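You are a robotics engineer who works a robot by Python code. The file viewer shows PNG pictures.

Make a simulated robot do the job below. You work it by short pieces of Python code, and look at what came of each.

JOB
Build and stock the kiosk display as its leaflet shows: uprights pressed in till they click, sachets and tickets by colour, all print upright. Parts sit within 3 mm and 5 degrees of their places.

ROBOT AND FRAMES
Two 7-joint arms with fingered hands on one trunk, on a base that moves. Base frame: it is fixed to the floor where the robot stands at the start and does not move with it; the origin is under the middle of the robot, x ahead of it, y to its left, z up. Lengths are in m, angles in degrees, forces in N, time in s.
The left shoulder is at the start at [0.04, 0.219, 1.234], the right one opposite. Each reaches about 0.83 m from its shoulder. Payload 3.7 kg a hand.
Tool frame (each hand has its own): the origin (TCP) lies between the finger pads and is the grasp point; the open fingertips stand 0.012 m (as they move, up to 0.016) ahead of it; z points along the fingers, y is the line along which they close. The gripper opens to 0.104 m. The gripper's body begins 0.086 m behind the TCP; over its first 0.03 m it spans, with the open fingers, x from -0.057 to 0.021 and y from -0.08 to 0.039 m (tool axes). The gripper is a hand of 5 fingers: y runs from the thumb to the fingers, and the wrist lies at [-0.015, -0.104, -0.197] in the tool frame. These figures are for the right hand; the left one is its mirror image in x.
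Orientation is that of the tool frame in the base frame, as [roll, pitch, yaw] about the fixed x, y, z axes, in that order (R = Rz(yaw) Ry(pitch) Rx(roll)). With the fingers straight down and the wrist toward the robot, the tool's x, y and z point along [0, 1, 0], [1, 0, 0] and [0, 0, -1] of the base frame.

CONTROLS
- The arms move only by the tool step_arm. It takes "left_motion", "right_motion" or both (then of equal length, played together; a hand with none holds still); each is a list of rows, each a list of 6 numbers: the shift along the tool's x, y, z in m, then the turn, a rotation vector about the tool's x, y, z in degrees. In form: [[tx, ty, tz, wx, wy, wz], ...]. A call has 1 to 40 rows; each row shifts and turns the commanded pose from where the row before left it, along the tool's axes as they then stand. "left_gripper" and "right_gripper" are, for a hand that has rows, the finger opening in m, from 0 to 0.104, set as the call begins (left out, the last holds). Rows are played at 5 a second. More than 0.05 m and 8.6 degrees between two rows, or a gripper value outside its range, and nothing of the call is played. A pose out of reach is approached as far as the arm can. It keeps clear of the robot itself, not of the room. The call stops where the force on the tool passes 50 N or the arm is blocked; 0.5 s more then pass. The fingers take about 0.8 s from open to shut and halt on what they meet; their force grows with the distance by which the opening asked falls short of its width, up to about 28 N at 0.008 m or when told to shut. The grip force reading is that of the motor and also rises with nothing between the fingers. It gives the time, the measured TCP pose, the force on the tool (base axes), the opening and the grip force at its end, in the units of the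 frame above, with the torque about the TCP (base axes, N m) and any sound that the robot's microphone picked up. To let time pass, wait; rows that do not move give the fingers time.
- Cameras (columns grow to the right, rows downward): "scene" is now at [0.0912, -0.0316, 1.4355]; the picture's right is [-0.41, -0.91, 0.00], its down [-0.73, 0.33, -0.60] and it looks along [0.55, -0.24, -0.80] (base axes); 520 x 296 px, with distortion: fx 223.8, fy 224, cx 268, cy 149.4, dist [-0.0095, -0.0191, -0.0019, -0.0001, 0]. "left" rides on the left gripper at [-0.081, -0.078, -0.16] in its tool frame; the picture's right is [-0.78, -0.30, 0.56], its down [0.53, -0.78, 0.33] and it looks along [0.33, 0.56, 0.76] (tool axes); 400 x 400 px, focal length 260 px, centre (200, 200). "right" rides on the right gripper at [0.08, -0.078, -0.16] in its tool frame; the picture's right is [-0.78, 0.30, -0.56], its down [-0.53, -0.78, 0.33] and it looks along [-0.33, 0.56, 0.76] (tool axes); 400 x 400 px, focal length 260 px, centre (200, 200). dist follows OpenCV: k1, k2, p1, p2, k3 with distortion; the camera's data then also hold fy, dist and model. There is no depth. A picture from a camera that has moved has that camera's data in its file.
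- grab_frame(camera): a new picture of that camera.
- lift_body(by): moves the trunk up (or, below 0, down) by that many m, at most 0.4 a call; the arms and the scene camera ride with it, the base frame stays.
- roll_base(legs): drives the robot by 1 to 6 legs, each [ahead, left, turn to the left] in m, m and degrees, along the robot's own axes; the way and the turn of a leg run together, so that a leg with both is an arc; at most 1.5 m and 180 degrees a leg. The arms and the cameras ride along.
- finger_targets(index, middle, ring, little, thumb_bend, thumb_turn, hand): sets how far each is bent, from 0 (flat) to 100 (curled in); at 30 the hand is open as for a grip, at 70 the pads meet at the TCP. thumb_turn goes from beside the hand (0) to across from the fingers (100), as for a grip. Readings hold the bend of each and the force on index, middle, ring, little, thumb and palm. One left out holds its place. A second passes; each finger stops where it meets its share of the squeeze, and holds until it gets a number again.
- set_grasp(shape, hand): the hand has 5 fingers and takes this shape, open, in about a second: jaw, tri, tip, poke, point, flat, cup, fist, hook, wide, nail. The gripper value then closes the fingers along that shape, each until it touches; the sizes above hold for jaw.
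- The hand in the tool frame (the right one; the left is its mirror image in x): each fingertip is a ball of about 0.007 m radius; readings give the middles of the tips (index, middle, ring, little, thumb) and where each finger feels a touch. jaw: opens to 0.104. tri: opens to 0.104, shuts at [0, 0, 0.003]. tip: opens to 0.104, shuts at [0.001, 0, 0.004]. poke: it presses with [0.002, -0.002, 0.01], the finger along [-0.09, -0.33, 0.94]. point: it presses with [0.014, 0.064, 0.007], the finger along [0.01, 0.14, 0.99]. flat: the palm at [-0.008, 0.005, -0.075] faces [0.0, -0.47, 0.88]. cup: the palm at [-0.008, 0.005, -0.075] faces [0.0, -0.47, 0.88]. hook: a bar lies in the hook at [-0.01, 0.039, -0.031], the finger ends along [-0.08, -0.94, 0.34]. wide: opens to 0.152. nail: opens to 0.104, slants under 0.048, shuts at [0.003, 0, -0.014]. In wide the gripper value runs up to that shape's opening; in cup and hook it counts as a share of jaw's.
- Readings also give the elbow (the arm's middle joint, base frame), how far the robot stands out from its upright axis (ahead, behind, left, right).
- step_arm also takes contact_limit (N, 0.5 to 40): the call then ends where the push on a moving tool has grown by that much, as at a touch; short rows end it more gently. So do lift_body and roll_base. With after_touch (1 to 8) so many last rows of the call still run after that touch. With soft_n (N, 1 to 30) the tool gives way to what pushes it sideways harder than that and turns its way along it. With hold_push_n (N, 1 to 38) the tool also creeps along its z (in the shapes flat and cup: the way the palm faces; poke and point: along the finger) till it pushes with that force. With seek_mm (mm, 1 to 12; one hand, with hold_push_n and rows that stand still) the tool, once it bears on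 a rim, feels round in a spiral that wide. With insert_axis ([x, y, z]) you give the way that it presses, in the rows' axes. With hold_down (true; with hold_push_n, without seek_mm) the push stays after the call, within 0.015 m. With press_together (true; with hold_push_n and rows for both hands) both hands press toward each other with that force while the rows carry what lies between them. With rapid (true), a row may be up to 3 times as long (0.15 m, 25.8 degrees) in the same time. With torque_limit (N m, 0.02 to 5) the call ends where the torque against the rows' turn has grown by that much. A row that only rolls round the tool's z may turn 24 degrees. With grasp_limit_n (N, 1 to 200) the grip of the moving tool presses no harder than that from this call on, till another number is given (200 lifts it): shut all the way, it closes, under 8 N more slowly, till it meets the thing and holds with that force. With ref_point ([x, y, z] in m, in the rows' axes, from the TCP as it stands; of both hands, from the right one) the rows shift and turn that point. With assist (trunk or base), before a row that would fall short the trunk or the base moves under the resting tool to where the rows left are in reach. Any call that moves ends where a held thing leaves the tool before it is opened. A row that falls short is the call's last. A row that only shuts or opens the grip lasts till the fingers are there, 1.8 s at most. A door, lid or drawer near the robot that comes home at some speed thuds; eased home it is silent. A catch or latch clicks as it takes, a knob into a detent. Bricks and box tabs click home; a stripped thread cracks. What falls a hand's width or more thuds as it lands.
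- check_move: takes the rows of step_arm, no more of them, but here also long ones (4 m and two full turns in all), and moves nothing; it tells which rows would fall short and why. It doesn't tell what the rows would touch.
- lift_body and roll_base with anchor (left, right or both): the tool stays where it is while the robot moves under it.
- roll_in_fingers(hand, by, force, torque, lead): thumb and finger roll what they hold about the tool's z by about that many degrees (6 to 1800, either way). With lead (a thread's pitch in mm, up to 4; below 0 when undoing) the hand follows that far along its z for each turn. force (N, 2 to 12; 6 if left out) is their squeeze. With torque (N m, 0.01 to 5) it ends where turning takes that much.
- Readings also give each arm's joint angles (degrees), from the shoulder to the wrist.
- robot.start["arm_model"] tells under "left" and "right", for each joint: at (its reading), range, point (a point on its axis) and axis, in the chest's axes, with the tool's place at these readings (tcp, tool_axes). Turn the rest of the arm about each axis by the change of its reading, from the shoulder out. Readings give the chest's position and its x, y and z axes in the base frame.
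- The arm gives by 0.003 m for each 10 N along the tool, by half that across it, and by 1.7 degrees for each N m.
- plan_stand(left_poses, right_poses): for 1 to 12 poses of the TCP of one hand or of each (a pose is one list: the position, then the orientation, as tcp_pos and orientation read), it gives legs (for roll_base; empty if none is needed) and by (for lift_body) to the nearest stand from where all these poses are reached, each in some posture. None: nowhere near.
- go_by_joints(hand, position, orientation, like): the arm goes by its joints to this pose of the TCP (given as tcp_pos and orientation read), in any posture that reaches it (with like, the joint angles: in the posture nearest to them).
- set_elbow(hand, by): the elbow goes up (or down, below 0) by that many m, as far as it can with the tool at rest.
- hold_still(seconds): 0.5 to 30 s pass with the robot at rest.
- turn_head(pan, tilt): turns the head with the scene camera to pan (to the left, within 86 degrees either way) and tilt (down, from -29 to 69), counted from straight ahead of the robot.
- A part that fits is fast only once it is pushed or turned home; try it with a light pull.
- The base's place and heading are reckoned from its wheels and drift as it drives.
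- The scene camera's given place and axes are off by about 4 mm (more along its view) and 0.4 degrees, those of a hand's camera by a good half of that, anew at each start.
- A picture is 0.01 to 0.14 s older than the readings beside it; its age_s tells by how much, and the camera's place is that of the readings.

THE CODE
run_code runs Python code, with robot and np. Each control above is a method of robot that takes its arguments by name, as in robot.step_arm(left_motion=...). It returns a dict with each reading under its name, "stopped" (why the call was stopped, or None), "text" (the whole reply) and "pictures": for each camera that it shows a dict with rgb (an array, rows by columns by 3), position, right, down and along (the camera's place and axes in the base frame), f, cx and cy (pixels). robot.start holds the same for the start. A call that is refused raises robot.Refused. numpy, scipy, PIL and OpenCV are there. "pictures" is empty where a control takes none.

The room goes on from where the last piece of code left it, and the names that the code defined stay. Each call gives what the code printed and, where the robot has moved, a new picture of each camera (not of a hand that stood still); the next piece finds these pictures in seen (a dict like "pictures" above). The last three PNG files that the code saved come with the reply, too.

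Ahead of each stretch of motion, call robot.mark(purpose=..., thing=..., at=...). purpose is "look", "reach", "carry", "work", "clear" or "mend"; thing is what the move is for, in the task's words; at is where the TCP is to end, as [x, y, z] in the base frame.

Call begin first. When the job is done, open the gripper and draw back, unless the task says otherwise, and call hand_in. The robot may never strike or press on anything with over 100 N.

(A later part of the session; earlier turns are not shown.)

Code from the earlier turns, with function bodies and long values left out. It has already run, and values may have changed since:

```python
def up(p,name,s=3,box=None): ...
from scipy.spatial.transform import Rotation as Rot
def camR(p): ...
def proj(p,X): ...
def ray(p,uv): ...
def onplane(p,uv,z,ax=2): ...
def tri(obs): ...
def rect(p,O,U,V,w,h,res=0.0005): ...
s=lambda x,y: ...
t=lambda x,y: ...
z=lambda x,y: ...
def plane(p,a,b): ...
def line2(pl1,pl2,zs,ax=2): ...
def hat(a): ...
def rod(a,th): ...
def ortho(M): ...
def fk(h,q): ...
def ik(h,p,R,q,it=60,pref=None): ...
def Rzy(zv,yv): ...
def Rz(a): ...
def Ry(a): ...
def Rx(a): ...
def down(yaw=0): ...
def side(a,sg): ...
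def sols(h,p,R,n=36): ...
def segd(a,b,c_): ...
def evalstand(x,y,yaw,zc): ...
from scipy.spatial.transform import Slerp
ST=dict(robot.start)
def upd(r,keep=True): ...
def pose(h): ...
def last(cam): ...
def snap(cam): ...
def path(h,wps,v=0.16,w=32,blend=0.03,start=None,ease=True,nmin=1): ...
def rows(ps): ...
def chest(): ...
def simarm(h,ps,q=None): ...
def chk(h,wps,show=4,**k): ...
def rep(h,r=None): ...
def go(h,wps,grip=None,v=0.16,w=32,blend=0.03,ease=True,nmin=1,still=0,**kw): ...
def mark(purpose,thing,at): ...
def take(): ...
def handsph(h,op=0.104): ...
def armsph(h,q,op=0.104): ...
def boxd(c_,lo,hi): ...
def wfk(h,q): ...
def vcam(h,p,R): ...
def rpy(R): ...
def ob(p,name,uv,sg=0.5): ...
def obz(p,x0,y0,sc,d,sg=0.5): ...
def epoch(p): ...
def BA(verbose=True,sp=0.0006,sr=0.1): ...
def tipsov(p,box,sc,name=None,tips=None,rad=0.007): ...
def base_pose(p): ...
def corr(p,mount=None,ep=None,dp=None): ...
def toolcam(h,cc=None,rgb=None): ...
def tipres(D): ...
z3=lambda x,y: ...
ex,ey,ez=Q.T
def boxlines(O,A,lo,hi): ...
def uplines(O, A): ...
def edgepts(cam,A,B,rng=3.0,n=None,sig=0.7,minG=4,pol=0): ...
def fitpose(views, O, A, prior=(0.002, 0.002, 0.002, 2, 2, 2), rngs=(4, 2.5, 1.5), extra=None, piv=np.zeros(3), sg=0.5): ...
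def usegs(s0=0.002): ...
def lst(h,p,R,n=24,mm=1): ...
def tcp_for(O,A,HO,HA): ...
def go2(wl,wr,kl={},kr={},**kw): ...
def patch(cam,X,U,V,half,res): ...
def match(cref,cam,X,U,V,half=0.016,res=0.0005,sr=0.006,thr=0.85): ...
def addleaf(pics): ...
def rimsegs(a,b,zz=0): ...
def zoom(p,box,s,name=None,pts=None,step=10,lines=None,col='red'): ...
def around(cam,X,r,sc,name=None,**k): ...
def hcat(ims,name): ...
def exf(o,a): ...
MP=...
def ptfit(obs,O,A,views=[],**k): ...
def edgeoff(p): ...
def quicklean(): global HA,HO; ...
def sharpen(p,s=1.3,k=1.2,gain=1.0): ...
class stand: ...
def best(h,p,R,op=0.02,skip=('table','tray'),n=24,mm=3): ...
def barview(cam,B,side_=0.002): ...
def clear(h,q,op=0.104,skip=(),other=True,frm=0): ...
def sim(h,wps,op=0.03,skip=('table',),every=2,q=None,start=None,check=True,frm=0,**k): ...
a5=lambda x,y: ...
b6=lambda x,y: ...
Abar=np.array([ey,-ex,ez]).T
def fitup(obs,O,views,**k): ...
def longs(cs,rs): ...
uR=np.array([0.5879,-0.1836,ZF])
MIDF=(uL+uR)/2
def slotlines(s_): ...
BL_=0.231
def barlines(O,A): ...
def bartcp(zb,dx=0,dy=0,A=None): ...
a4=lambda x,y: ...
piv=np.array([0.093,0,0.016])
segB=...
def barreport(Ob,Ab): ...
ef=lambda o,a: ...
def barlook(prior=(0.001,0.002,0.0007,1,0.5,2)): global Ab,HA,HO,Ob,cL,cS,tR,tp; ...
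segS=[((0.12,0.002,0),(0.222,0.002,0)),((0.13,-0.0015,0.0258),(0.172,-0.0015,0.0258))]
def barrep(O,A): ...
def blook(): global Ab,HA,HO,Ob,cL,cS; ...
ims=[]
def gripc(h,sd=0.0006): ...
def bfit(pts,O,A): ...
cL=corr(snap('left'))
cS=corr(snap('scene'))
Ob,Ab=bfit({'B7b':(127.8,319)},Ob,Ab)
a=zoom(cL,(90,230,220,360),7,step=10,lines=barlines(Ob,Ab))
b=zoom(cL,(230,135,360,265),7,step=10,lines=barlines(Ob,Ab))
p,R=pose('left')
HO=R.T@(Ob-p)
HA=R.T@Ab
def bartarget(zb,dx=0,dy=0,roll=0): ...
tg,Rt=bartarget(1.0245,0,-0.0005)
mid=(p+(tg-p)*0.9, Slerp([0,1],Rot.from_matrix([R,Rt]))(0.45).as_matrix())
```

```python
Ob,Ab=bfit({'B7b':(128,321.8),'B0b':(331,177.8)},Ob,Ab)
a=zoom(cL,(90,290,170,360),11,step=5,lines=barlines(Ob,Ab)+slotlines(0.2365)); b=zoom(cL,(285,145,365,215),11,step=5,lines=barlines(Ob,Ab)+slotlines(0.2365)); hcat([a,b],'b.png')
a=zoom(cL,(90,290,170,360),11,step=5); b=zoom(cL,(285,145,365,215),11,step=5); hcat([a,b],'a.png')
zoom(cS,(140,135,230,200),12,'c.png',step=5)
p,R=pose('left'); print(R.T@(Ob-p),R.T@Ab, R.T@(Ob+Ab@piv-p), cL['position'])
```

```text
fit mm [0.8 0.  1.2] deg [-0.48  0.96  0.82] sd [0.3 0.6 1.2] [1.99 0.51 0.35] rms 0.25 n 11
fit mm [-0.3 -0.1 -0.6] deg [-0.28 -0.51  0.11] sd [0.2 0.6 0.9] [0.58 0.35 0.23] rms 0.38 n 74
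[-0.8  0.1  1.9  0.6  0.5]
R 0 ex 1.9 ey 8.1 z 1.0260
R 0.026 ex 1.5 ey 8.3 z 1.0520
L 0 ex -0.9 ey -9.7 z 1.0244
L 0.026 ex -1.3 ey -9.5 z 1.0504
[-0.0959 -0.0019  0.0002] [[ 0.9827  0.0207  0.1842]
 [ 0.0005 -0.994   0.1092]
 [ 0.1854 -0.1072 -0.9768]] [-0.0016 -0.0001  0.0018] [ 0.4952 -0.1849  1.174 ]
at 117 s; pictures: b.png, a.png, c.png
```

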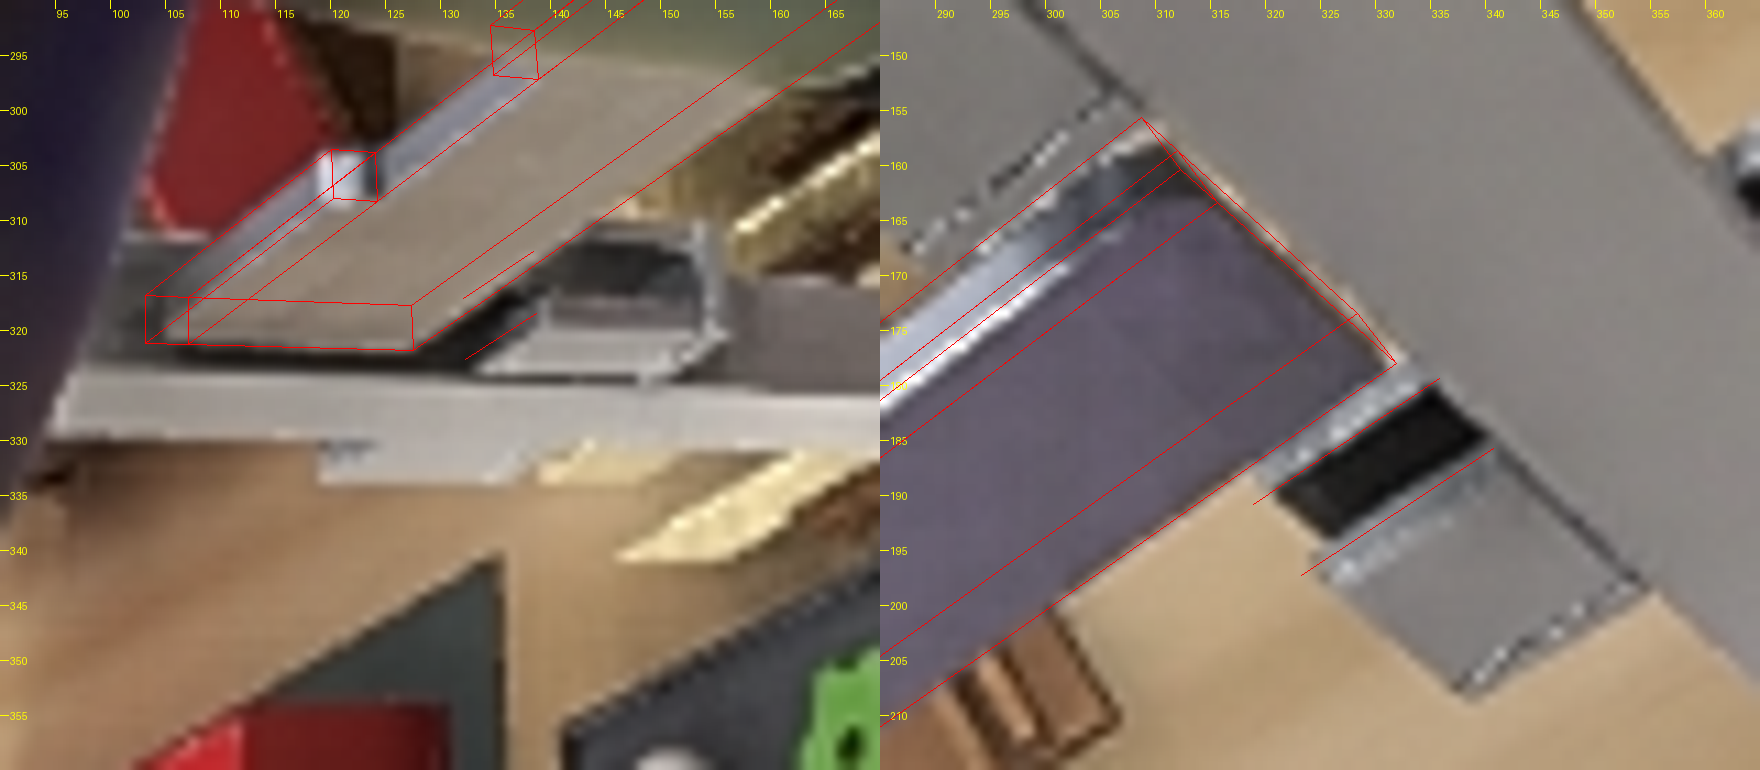

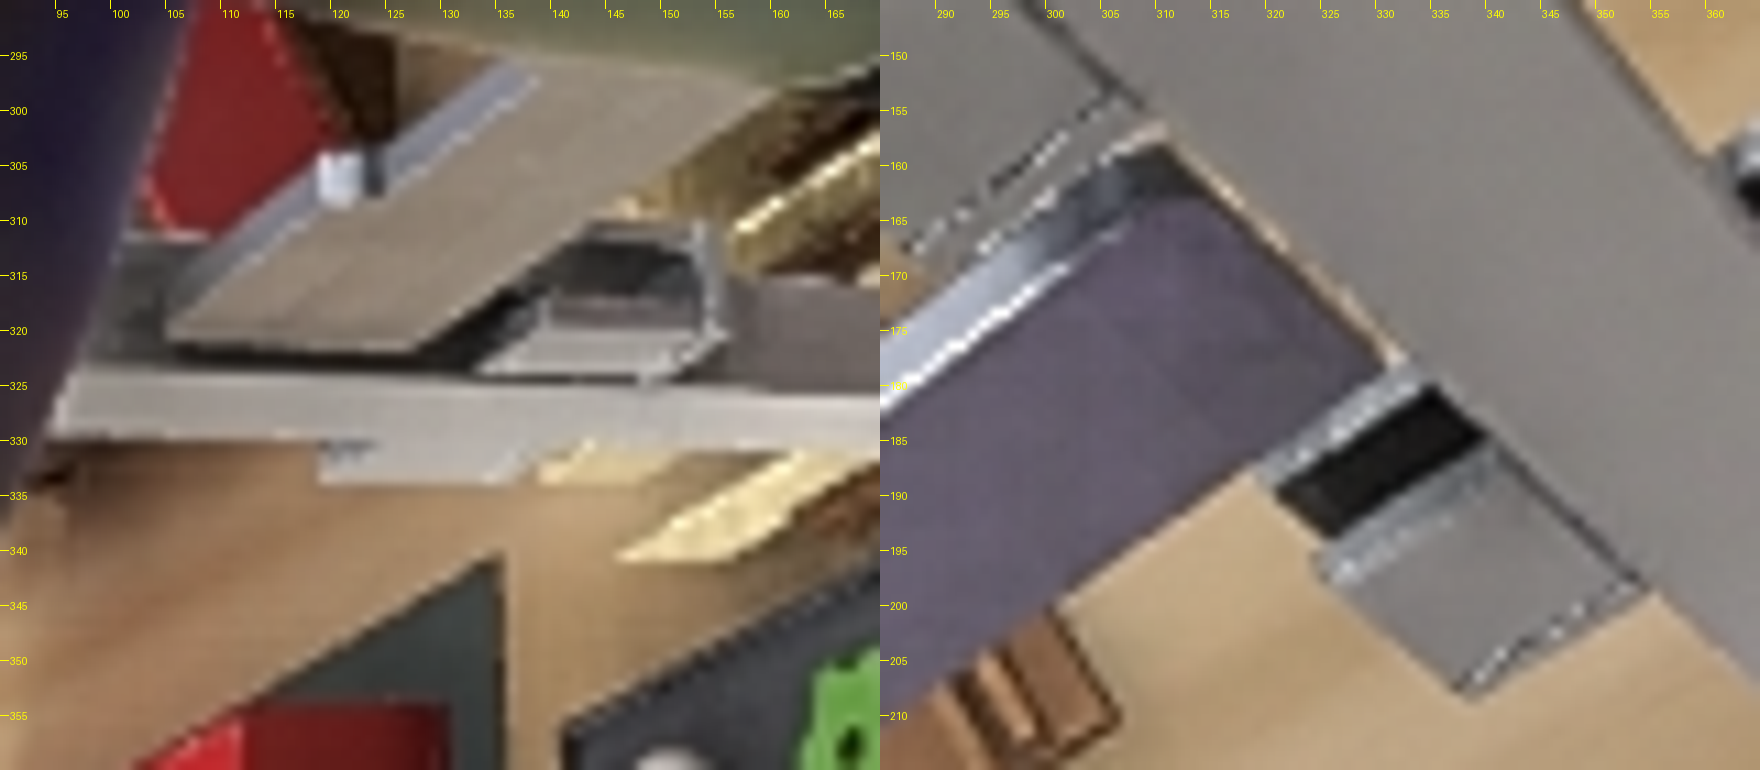

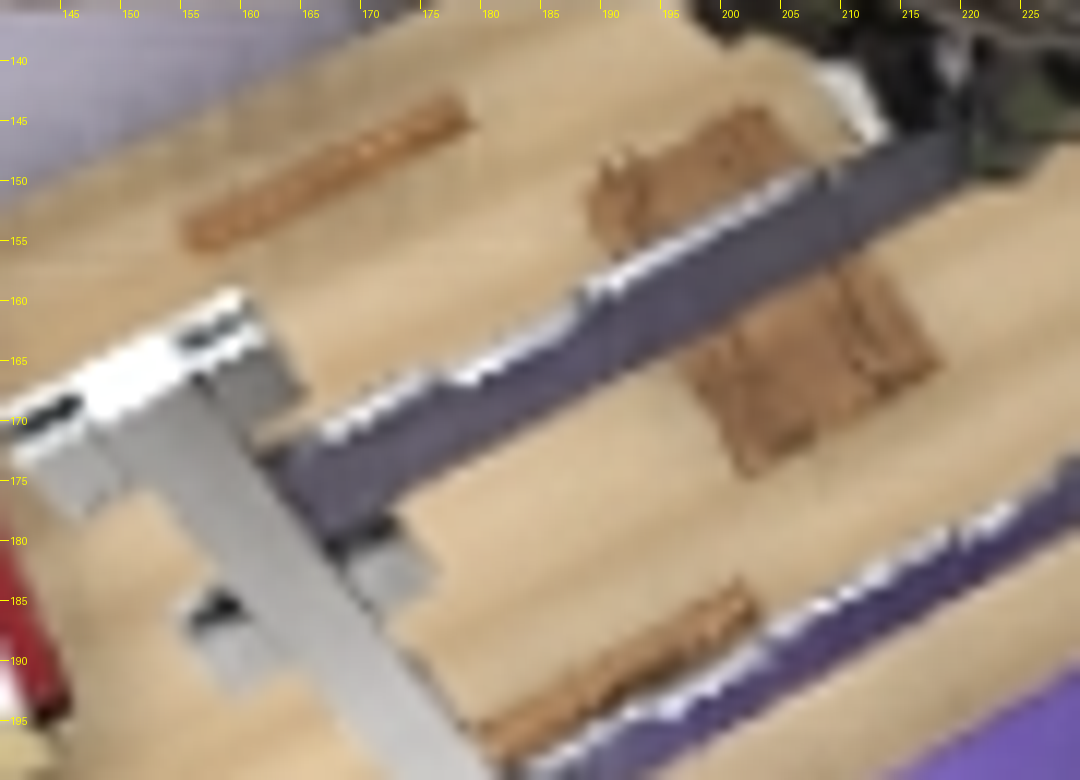

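```python
p,R=pose('left'); HO=R.T@(Ob-p); HA=R.T@Ab
O=np.r_[MIDF[:2],1.0185]-0.0001*ex-0.0002*ey; A=Rz(0.15)@Abar; O=O-A[:,0]*BL_/2
tg,Rt=tcp_for(O,A,HO,HA)
print(tg,rpy(Rt),tg-p)
mark('carry','upper bar',tg)
r=go('left',[(tg+[0,0,0.004],Rt),(tg,Rt)],v=0.015,w=5,blend=0.001,contact_limit=3.5)
blook()
a=zoom(cL,(90,290,170,360),11,step=5); b=zoom(cL,(285,145,365,215),11,step=5); hcat([a,b],'b.png')
print(ST['left_fingertips'])
```

```text
[ 0.5916 -0.0807  1.0366] [173.62131163174845, -10.617393529334306, 89.15755803178459] [-0.0005  0.0005 -0.0068]
left t 118.5 stop: stopped in row 5 (left hand): the force on the tool changed by as much as was asked; the commanded pose now lies on the row's line, as far along as the tool got p [0.592, -0.0809, 1.0421] o [173.4, -10.4, 89.2] F [-0.1, -3.6, -1.2] M [-0.02, -0.04, 0.0] w 0.0 g 27.9 ff [14.6, 11.6, 0.0, 0.1, 26.0, 0.1] 
   q [96.1, -5.0, -96.7, 101.8, 59.2, -109.6, 110.6] E [0.5882, 0.1703, 1.2668]
   >> left joints allow a turn about the tool's z of: [210.0, -60.0]
   >> stopped in row 5 (left hand): the force on the tool changed by as much as was asked; the commanded pose now lies on the row's line, as far along as the tool got
R 0 ex 0.6 ey 8.5 z 1.0244
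R 0.026 ex 0.5 ey 8.6 z 1.0504
L 0 ex 0.2 ey -9.3 z 1.0235
L 0.026 ex 0.1 ey -9.2 z 1.0495
[[-0.0074, 0.0059, 0.0041], [0.0099, 0.0055, 0.0023], [0.026, -0.0041, -0.0659], [0.0366, -0.006, -0.0712], [0.0012, -0.007, 0.0015]]
at 118 s; pictures: scene, a.png, b.png
```

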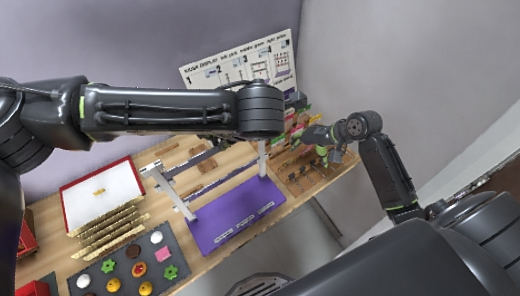

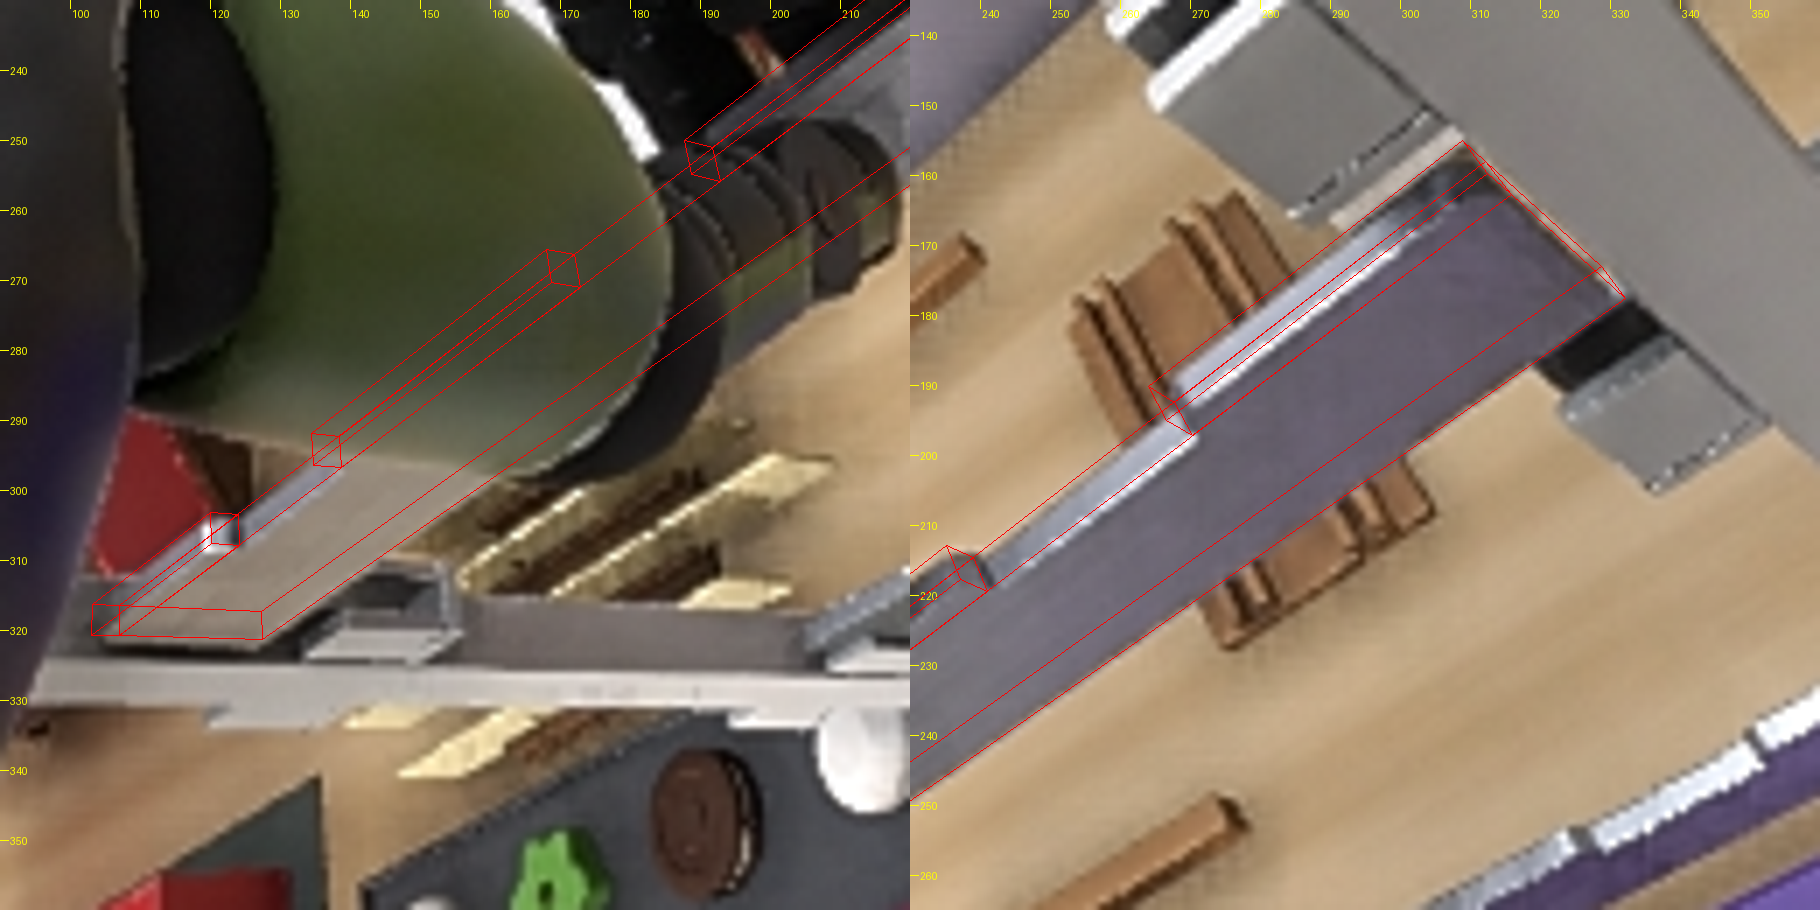

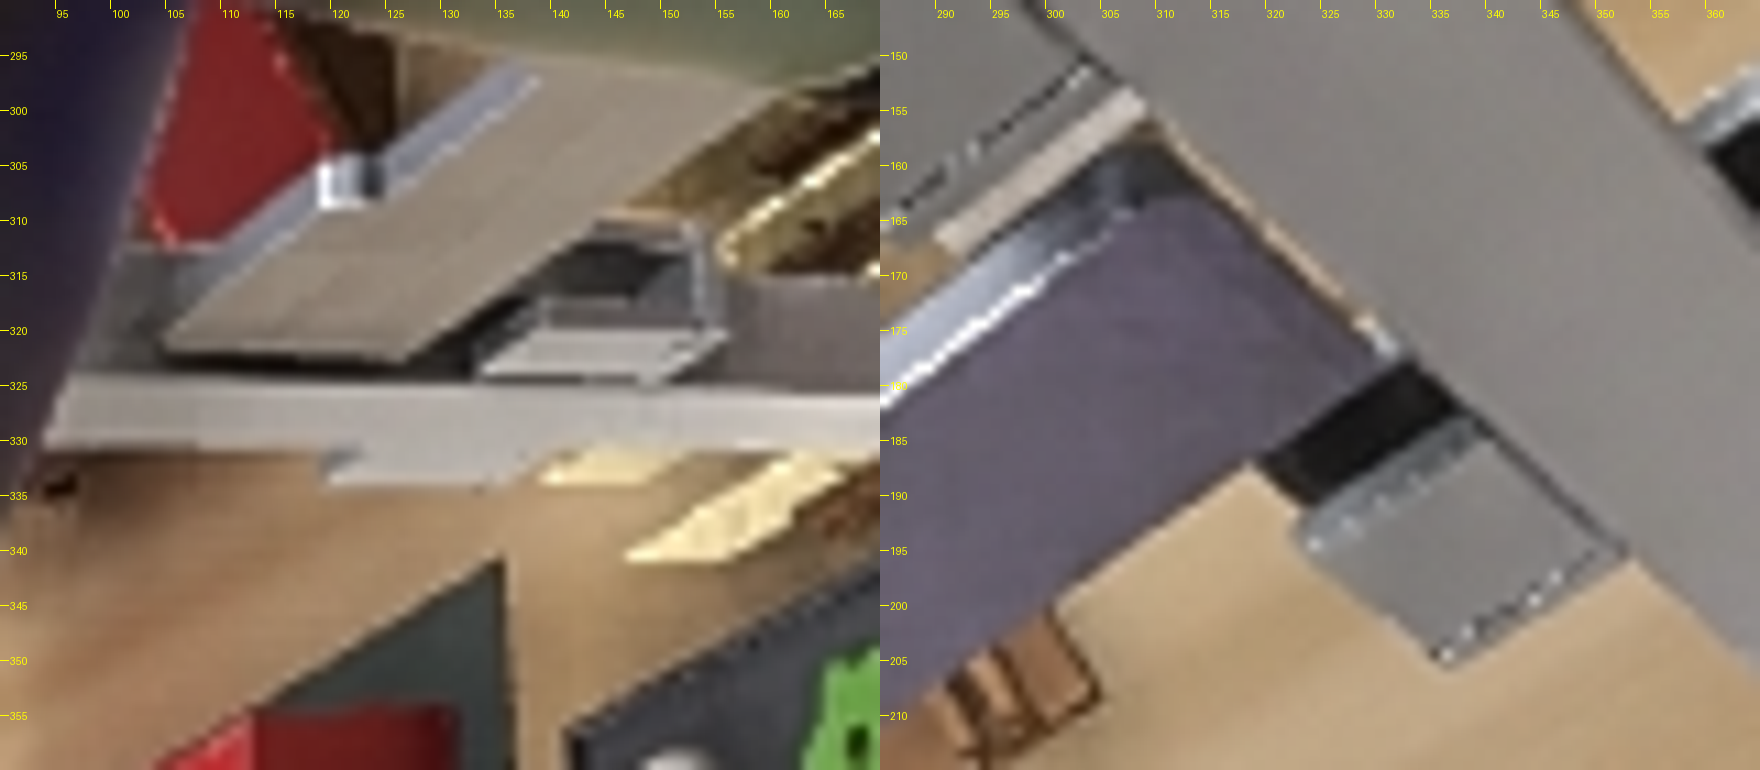

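```python
p,R=pose('left')
tg=p-0.0009*ey+np.array([0,0,-0.003])
mark('carry','upper bar',tg)
r=go('left',[(p-0.0009*ey,R),(tg,R)],v=0.008,w=5,blend=0.0003,ease=False,contact_limit=4.5)
blook()
a=zoom(cL,(90,290,170,360),11,step=5); b=zoom(cL,(285,145,365,215),11,step=5); hcat([a,b],'b.png')
print(ST['left_fingertips'])
```

```text
left t 119.6 stop: None p [0.5913, -0.0808, 1.0385] o [173.5, -10.5, 89.2] F [-0.1, -1.3, -0.4] M [-0.01, 0.03, 0.02] w 0.0 g 27.9 ff [14.5, 11.6, 0.1, 0.1, 26.1, 0.0] 
   q [95.8, -5.3, -96.9, 101.4, 59.0, -109.5, 110.5] E [0.5879, 0.1687, 1.2665]
   >> left joints allow a turn about the tool's z of: [210.0, -60.0]
R 0 ex -0.1 ey 8.6 z 1.0206
R 0.026 ex -0.1 ey 8.6 z 1.0466
L 0 ex -0.6 ey -9.2 z 1.0201
L 0.026 ex -0.7 ey -9.2 z 1.0461
[[-0.0074, 0.0059, 0.0041], [0.0099, 0.0055, 0.0023], [0.026, -0.0041, -0.0659], [0.0366, -0.006, -0.0712], [0.0012, -0.007, 0.0015]]
at 120 s; pictures: scene, a.png, b.png
```

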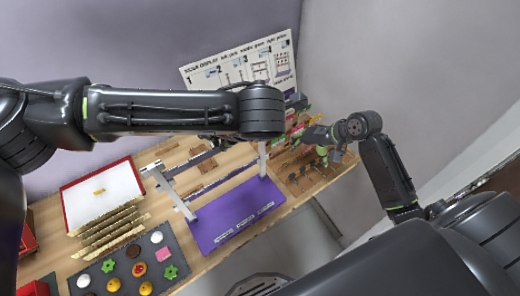

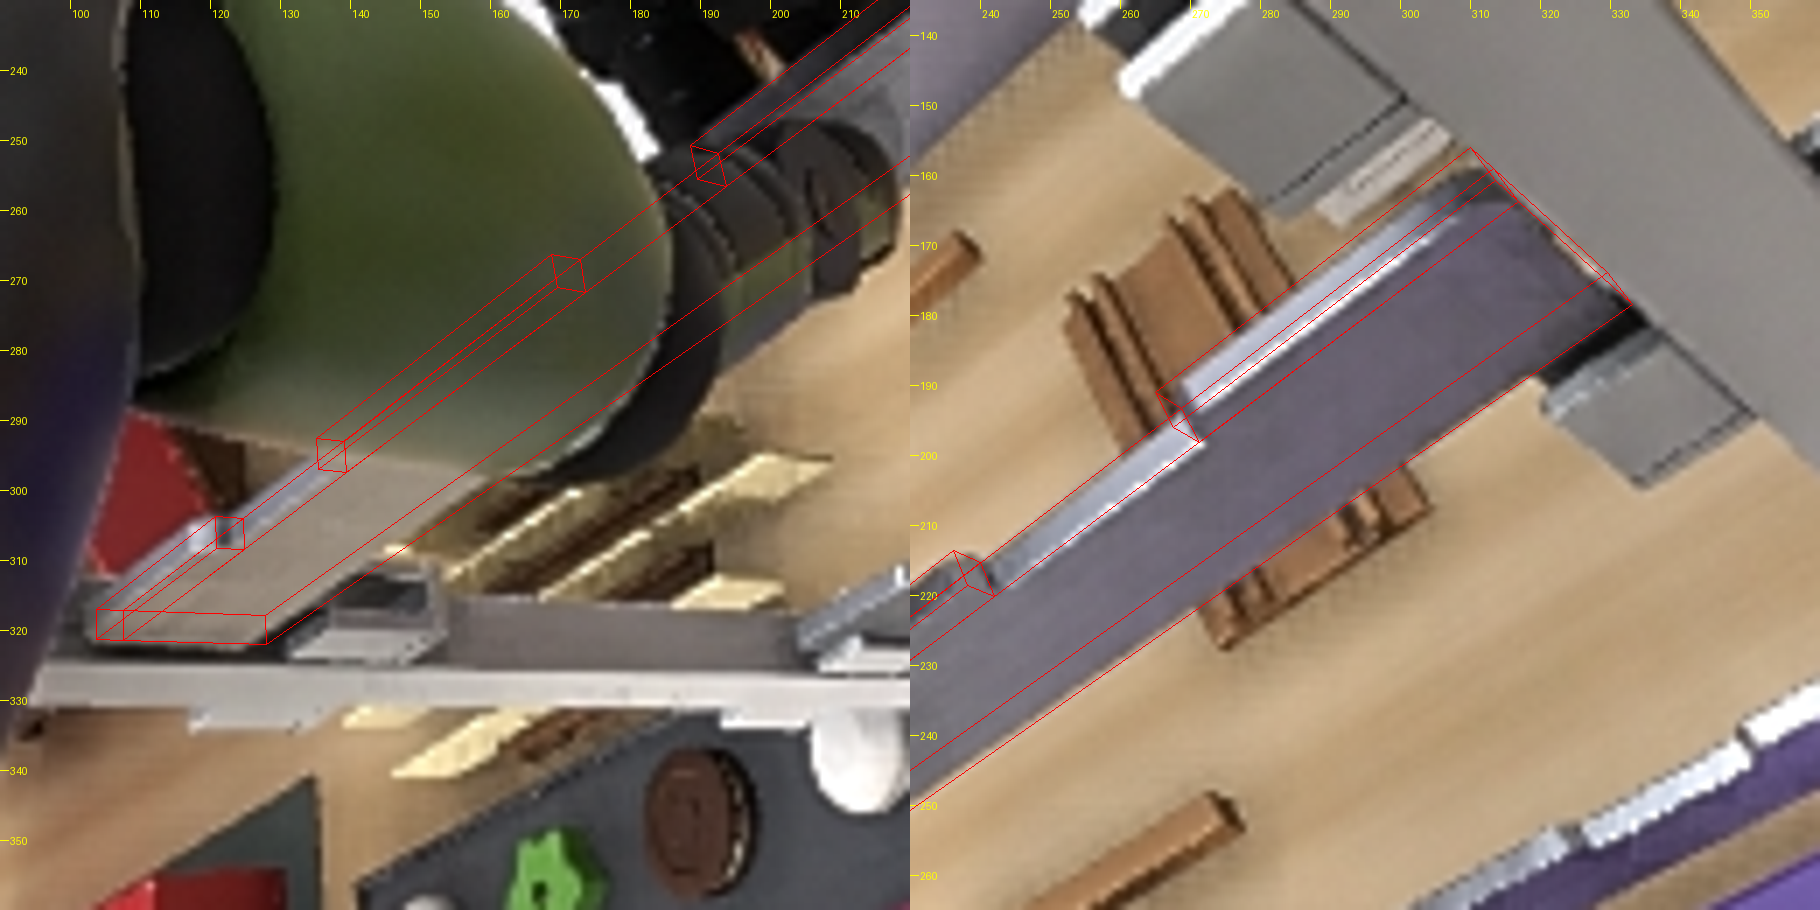

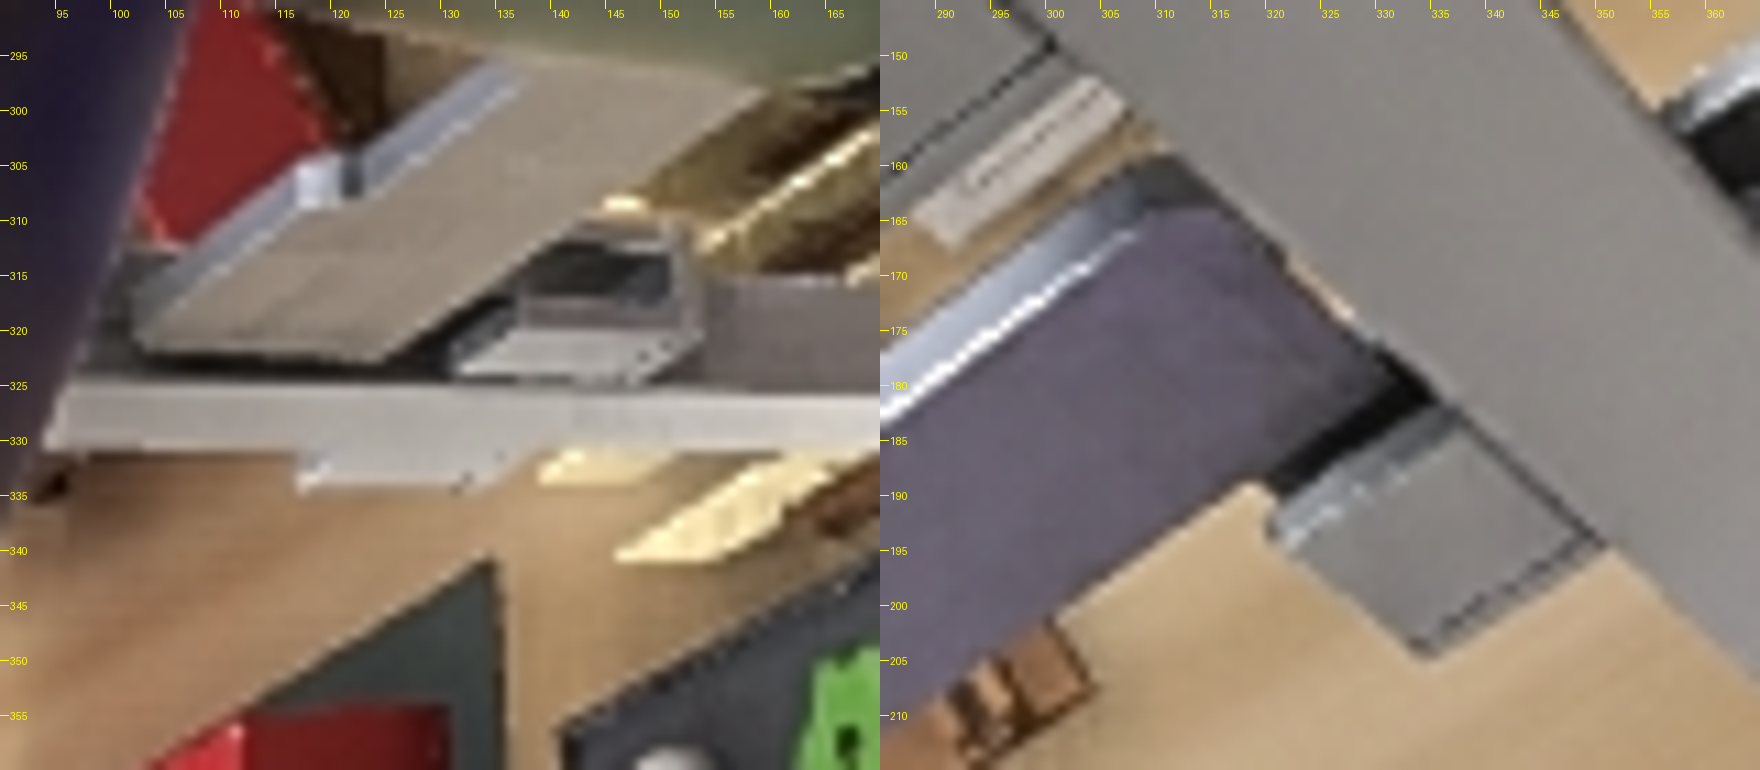

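```python
def about(h,piv_,Rw,dp=np.zeros(3)):
    p,R=pose(h); return piv_+Rw@(p-piv_)+dp, Rw@R
pr=np.r_[(uR+0.009*ey)[:2],1.02]
tg,Rt=about('left',pr,Rz(-0.3),-0.0009*ey)
mark('carry','upper bar',tg)
r=go('left',[(tg,Rt)],v=0.008,w=5,nmin=2,ease=False,contact_limit=4.5)
blook()
a=zoom(cL,(90,290,170,360),11,step=5); b=zoom(cL,(285,145,365,215),11,step=5); hcat([a,b],'b.png')
print(ST['left_fingertips'])
```

```text
left t 120.2 stop: None p [0.5916, -0.0811, 1.039] o [173.5, -10.6, 89.3] F [0.1, -0.1, -1.0] M [-0.01, -0.01, -0.02] w 0.0 g 28.6 ff [14.6, 11.7, 0.1, 0.0, 26.1, 0.0] 
   q [95.9, -5.4, -96.8, 101.1, 59.0, -109.6, 110.4] E [0.5879, 0.1687, 1.2665]
   >> left joints allow a turn about the tool's z of: [210.0, -50.0]
R 0 ex 0.4 ey 8.3 z 1.0209
R 0.026 ex 0.4 ey 8.3 z 1.0469
L 0 ex -0.5 ey -9.5 z 1.0209
L 0.026 ex -0.6 ey -9.5 z 1.0469
[[-0.0074, 0.0059, 0.0041], [0.0099, 0.0055, 0.0023], [0.026, -0.0041, -0.0659], [0.0366, -0.006, -0.0712], [0.0012, -0.007, 0.0015]]
at 120 s; pictures: scene, a.png, b.png
```

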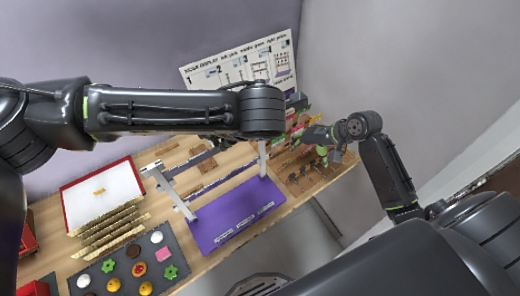

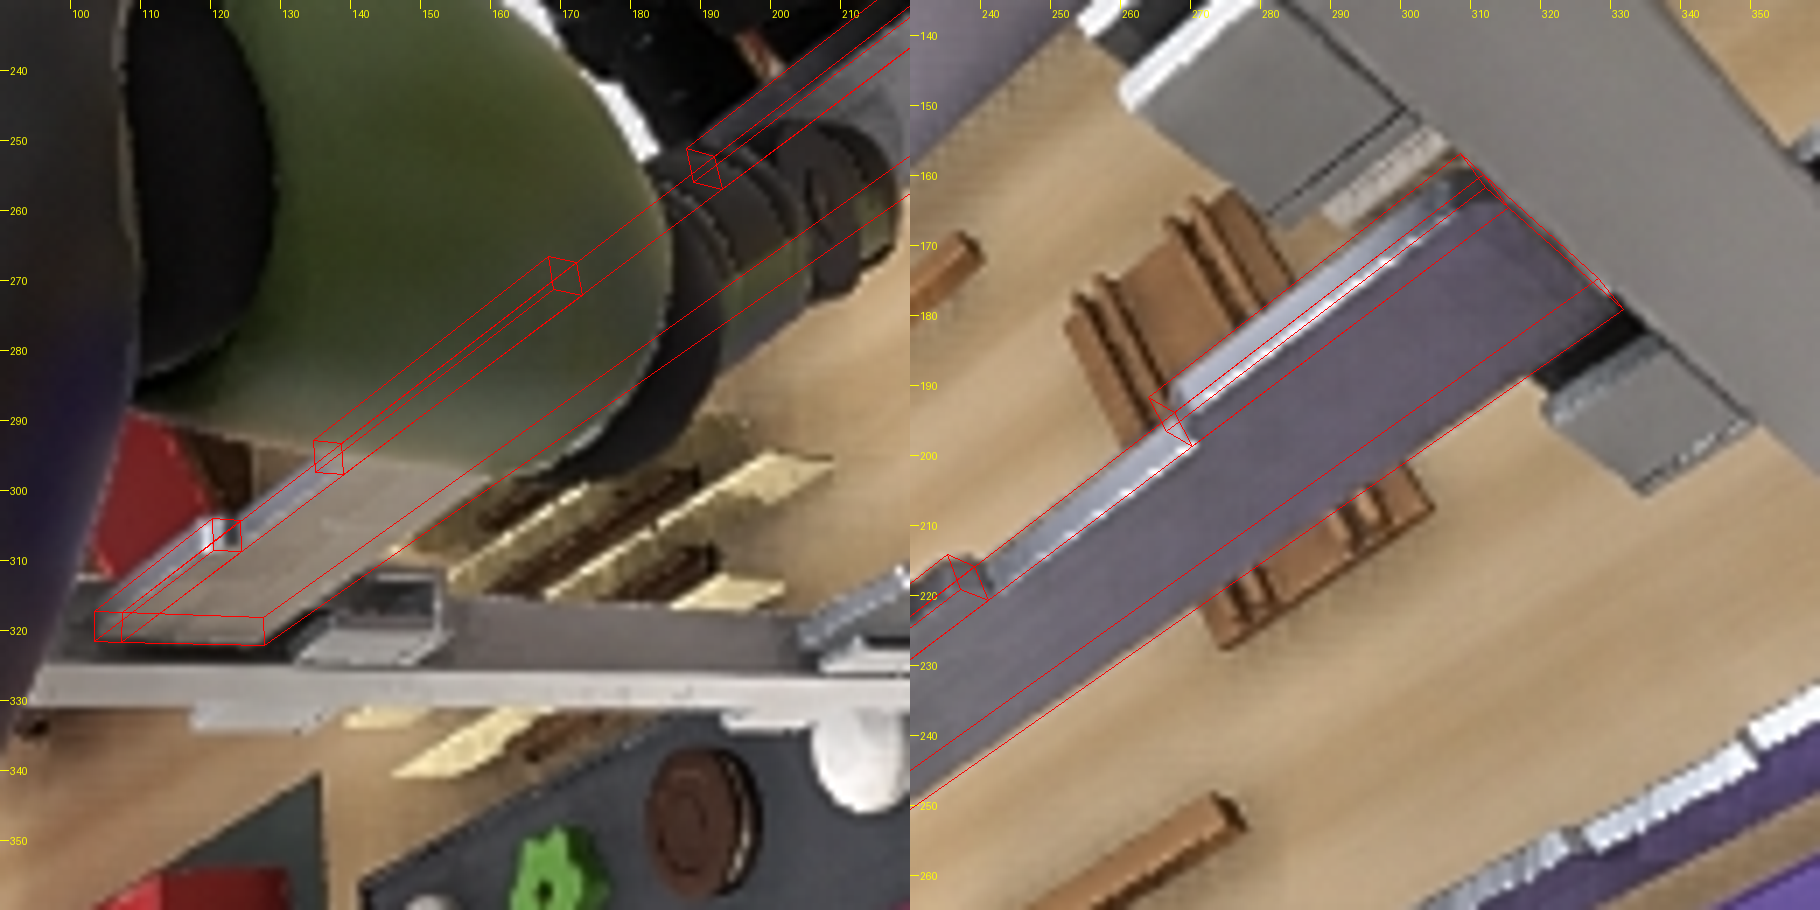

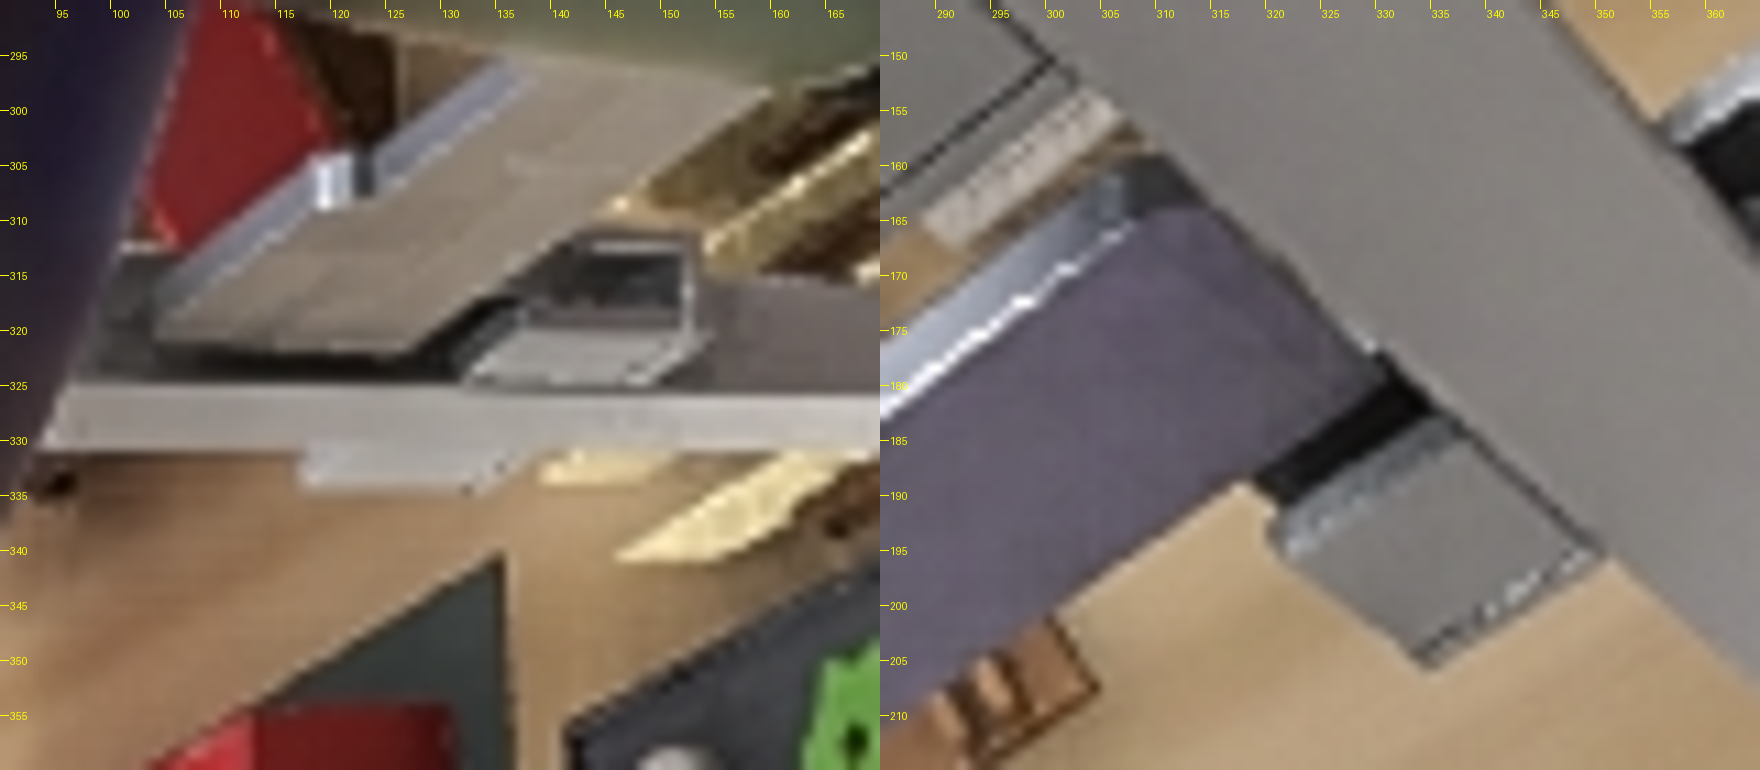

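```python
p,R=pose('left')
t1,Rt=about('left',pr,Rz(-0.2),-0.0001*ey)
tg=t1+np.array([0,0,-0.009])
mark('carry','upper bar',tg)
r=go('left',[(t1,Rt),(tg,Rt)],v=0.012,w=2,blend=0.0002,ease=False,contact_limit=4.0)
blook()
a=zoom(cL,(90,290,170,360),11,step=5); b=zoom(cL,(285,145,365,215),11,step=5); hcat([a,b],'b.png')
print(ST['left_fingertips'])
```

```text
left t 121.5 stop: None p [0.5922, -0.0822, 1.0307] o [173.4, -10.8, 88.7] F [0.1, -0.3, -1.1] M [0.03, 0.0, 0.04] w 0.0 g 28.2 ff [13.5, 11.1, 0.1, 0.0, 25.1, 0.0] 
   q [95.0, -5.5, -97.8, 101.0, 58.0, -108.7, 110.4] E [0.5873, 0.1673, 1.2627]
   >> left joints allow a turn about the tool's z of: [210.0, -60.0]
R 0 ex 0.1 ey 7.3 z 1.0123
R 0.026 ex -0.0 ey 7.2 z 1.0383
L 0 ex 1.6 ey -10.5 z 1.0131
L 0.026 ex 1.5 ey -10.6 z 1.0391
[[-0.0071, 0.0047, 0.0038], [0.0099, 0.0055, 0.0023], [0.026, -0.0041, -0.0659], [0.0366, -0.006, -0.0712], [0.0024, -0.0067, 0.0018]]
at 122 s; pictures: scene, left, a.png, b.png
```

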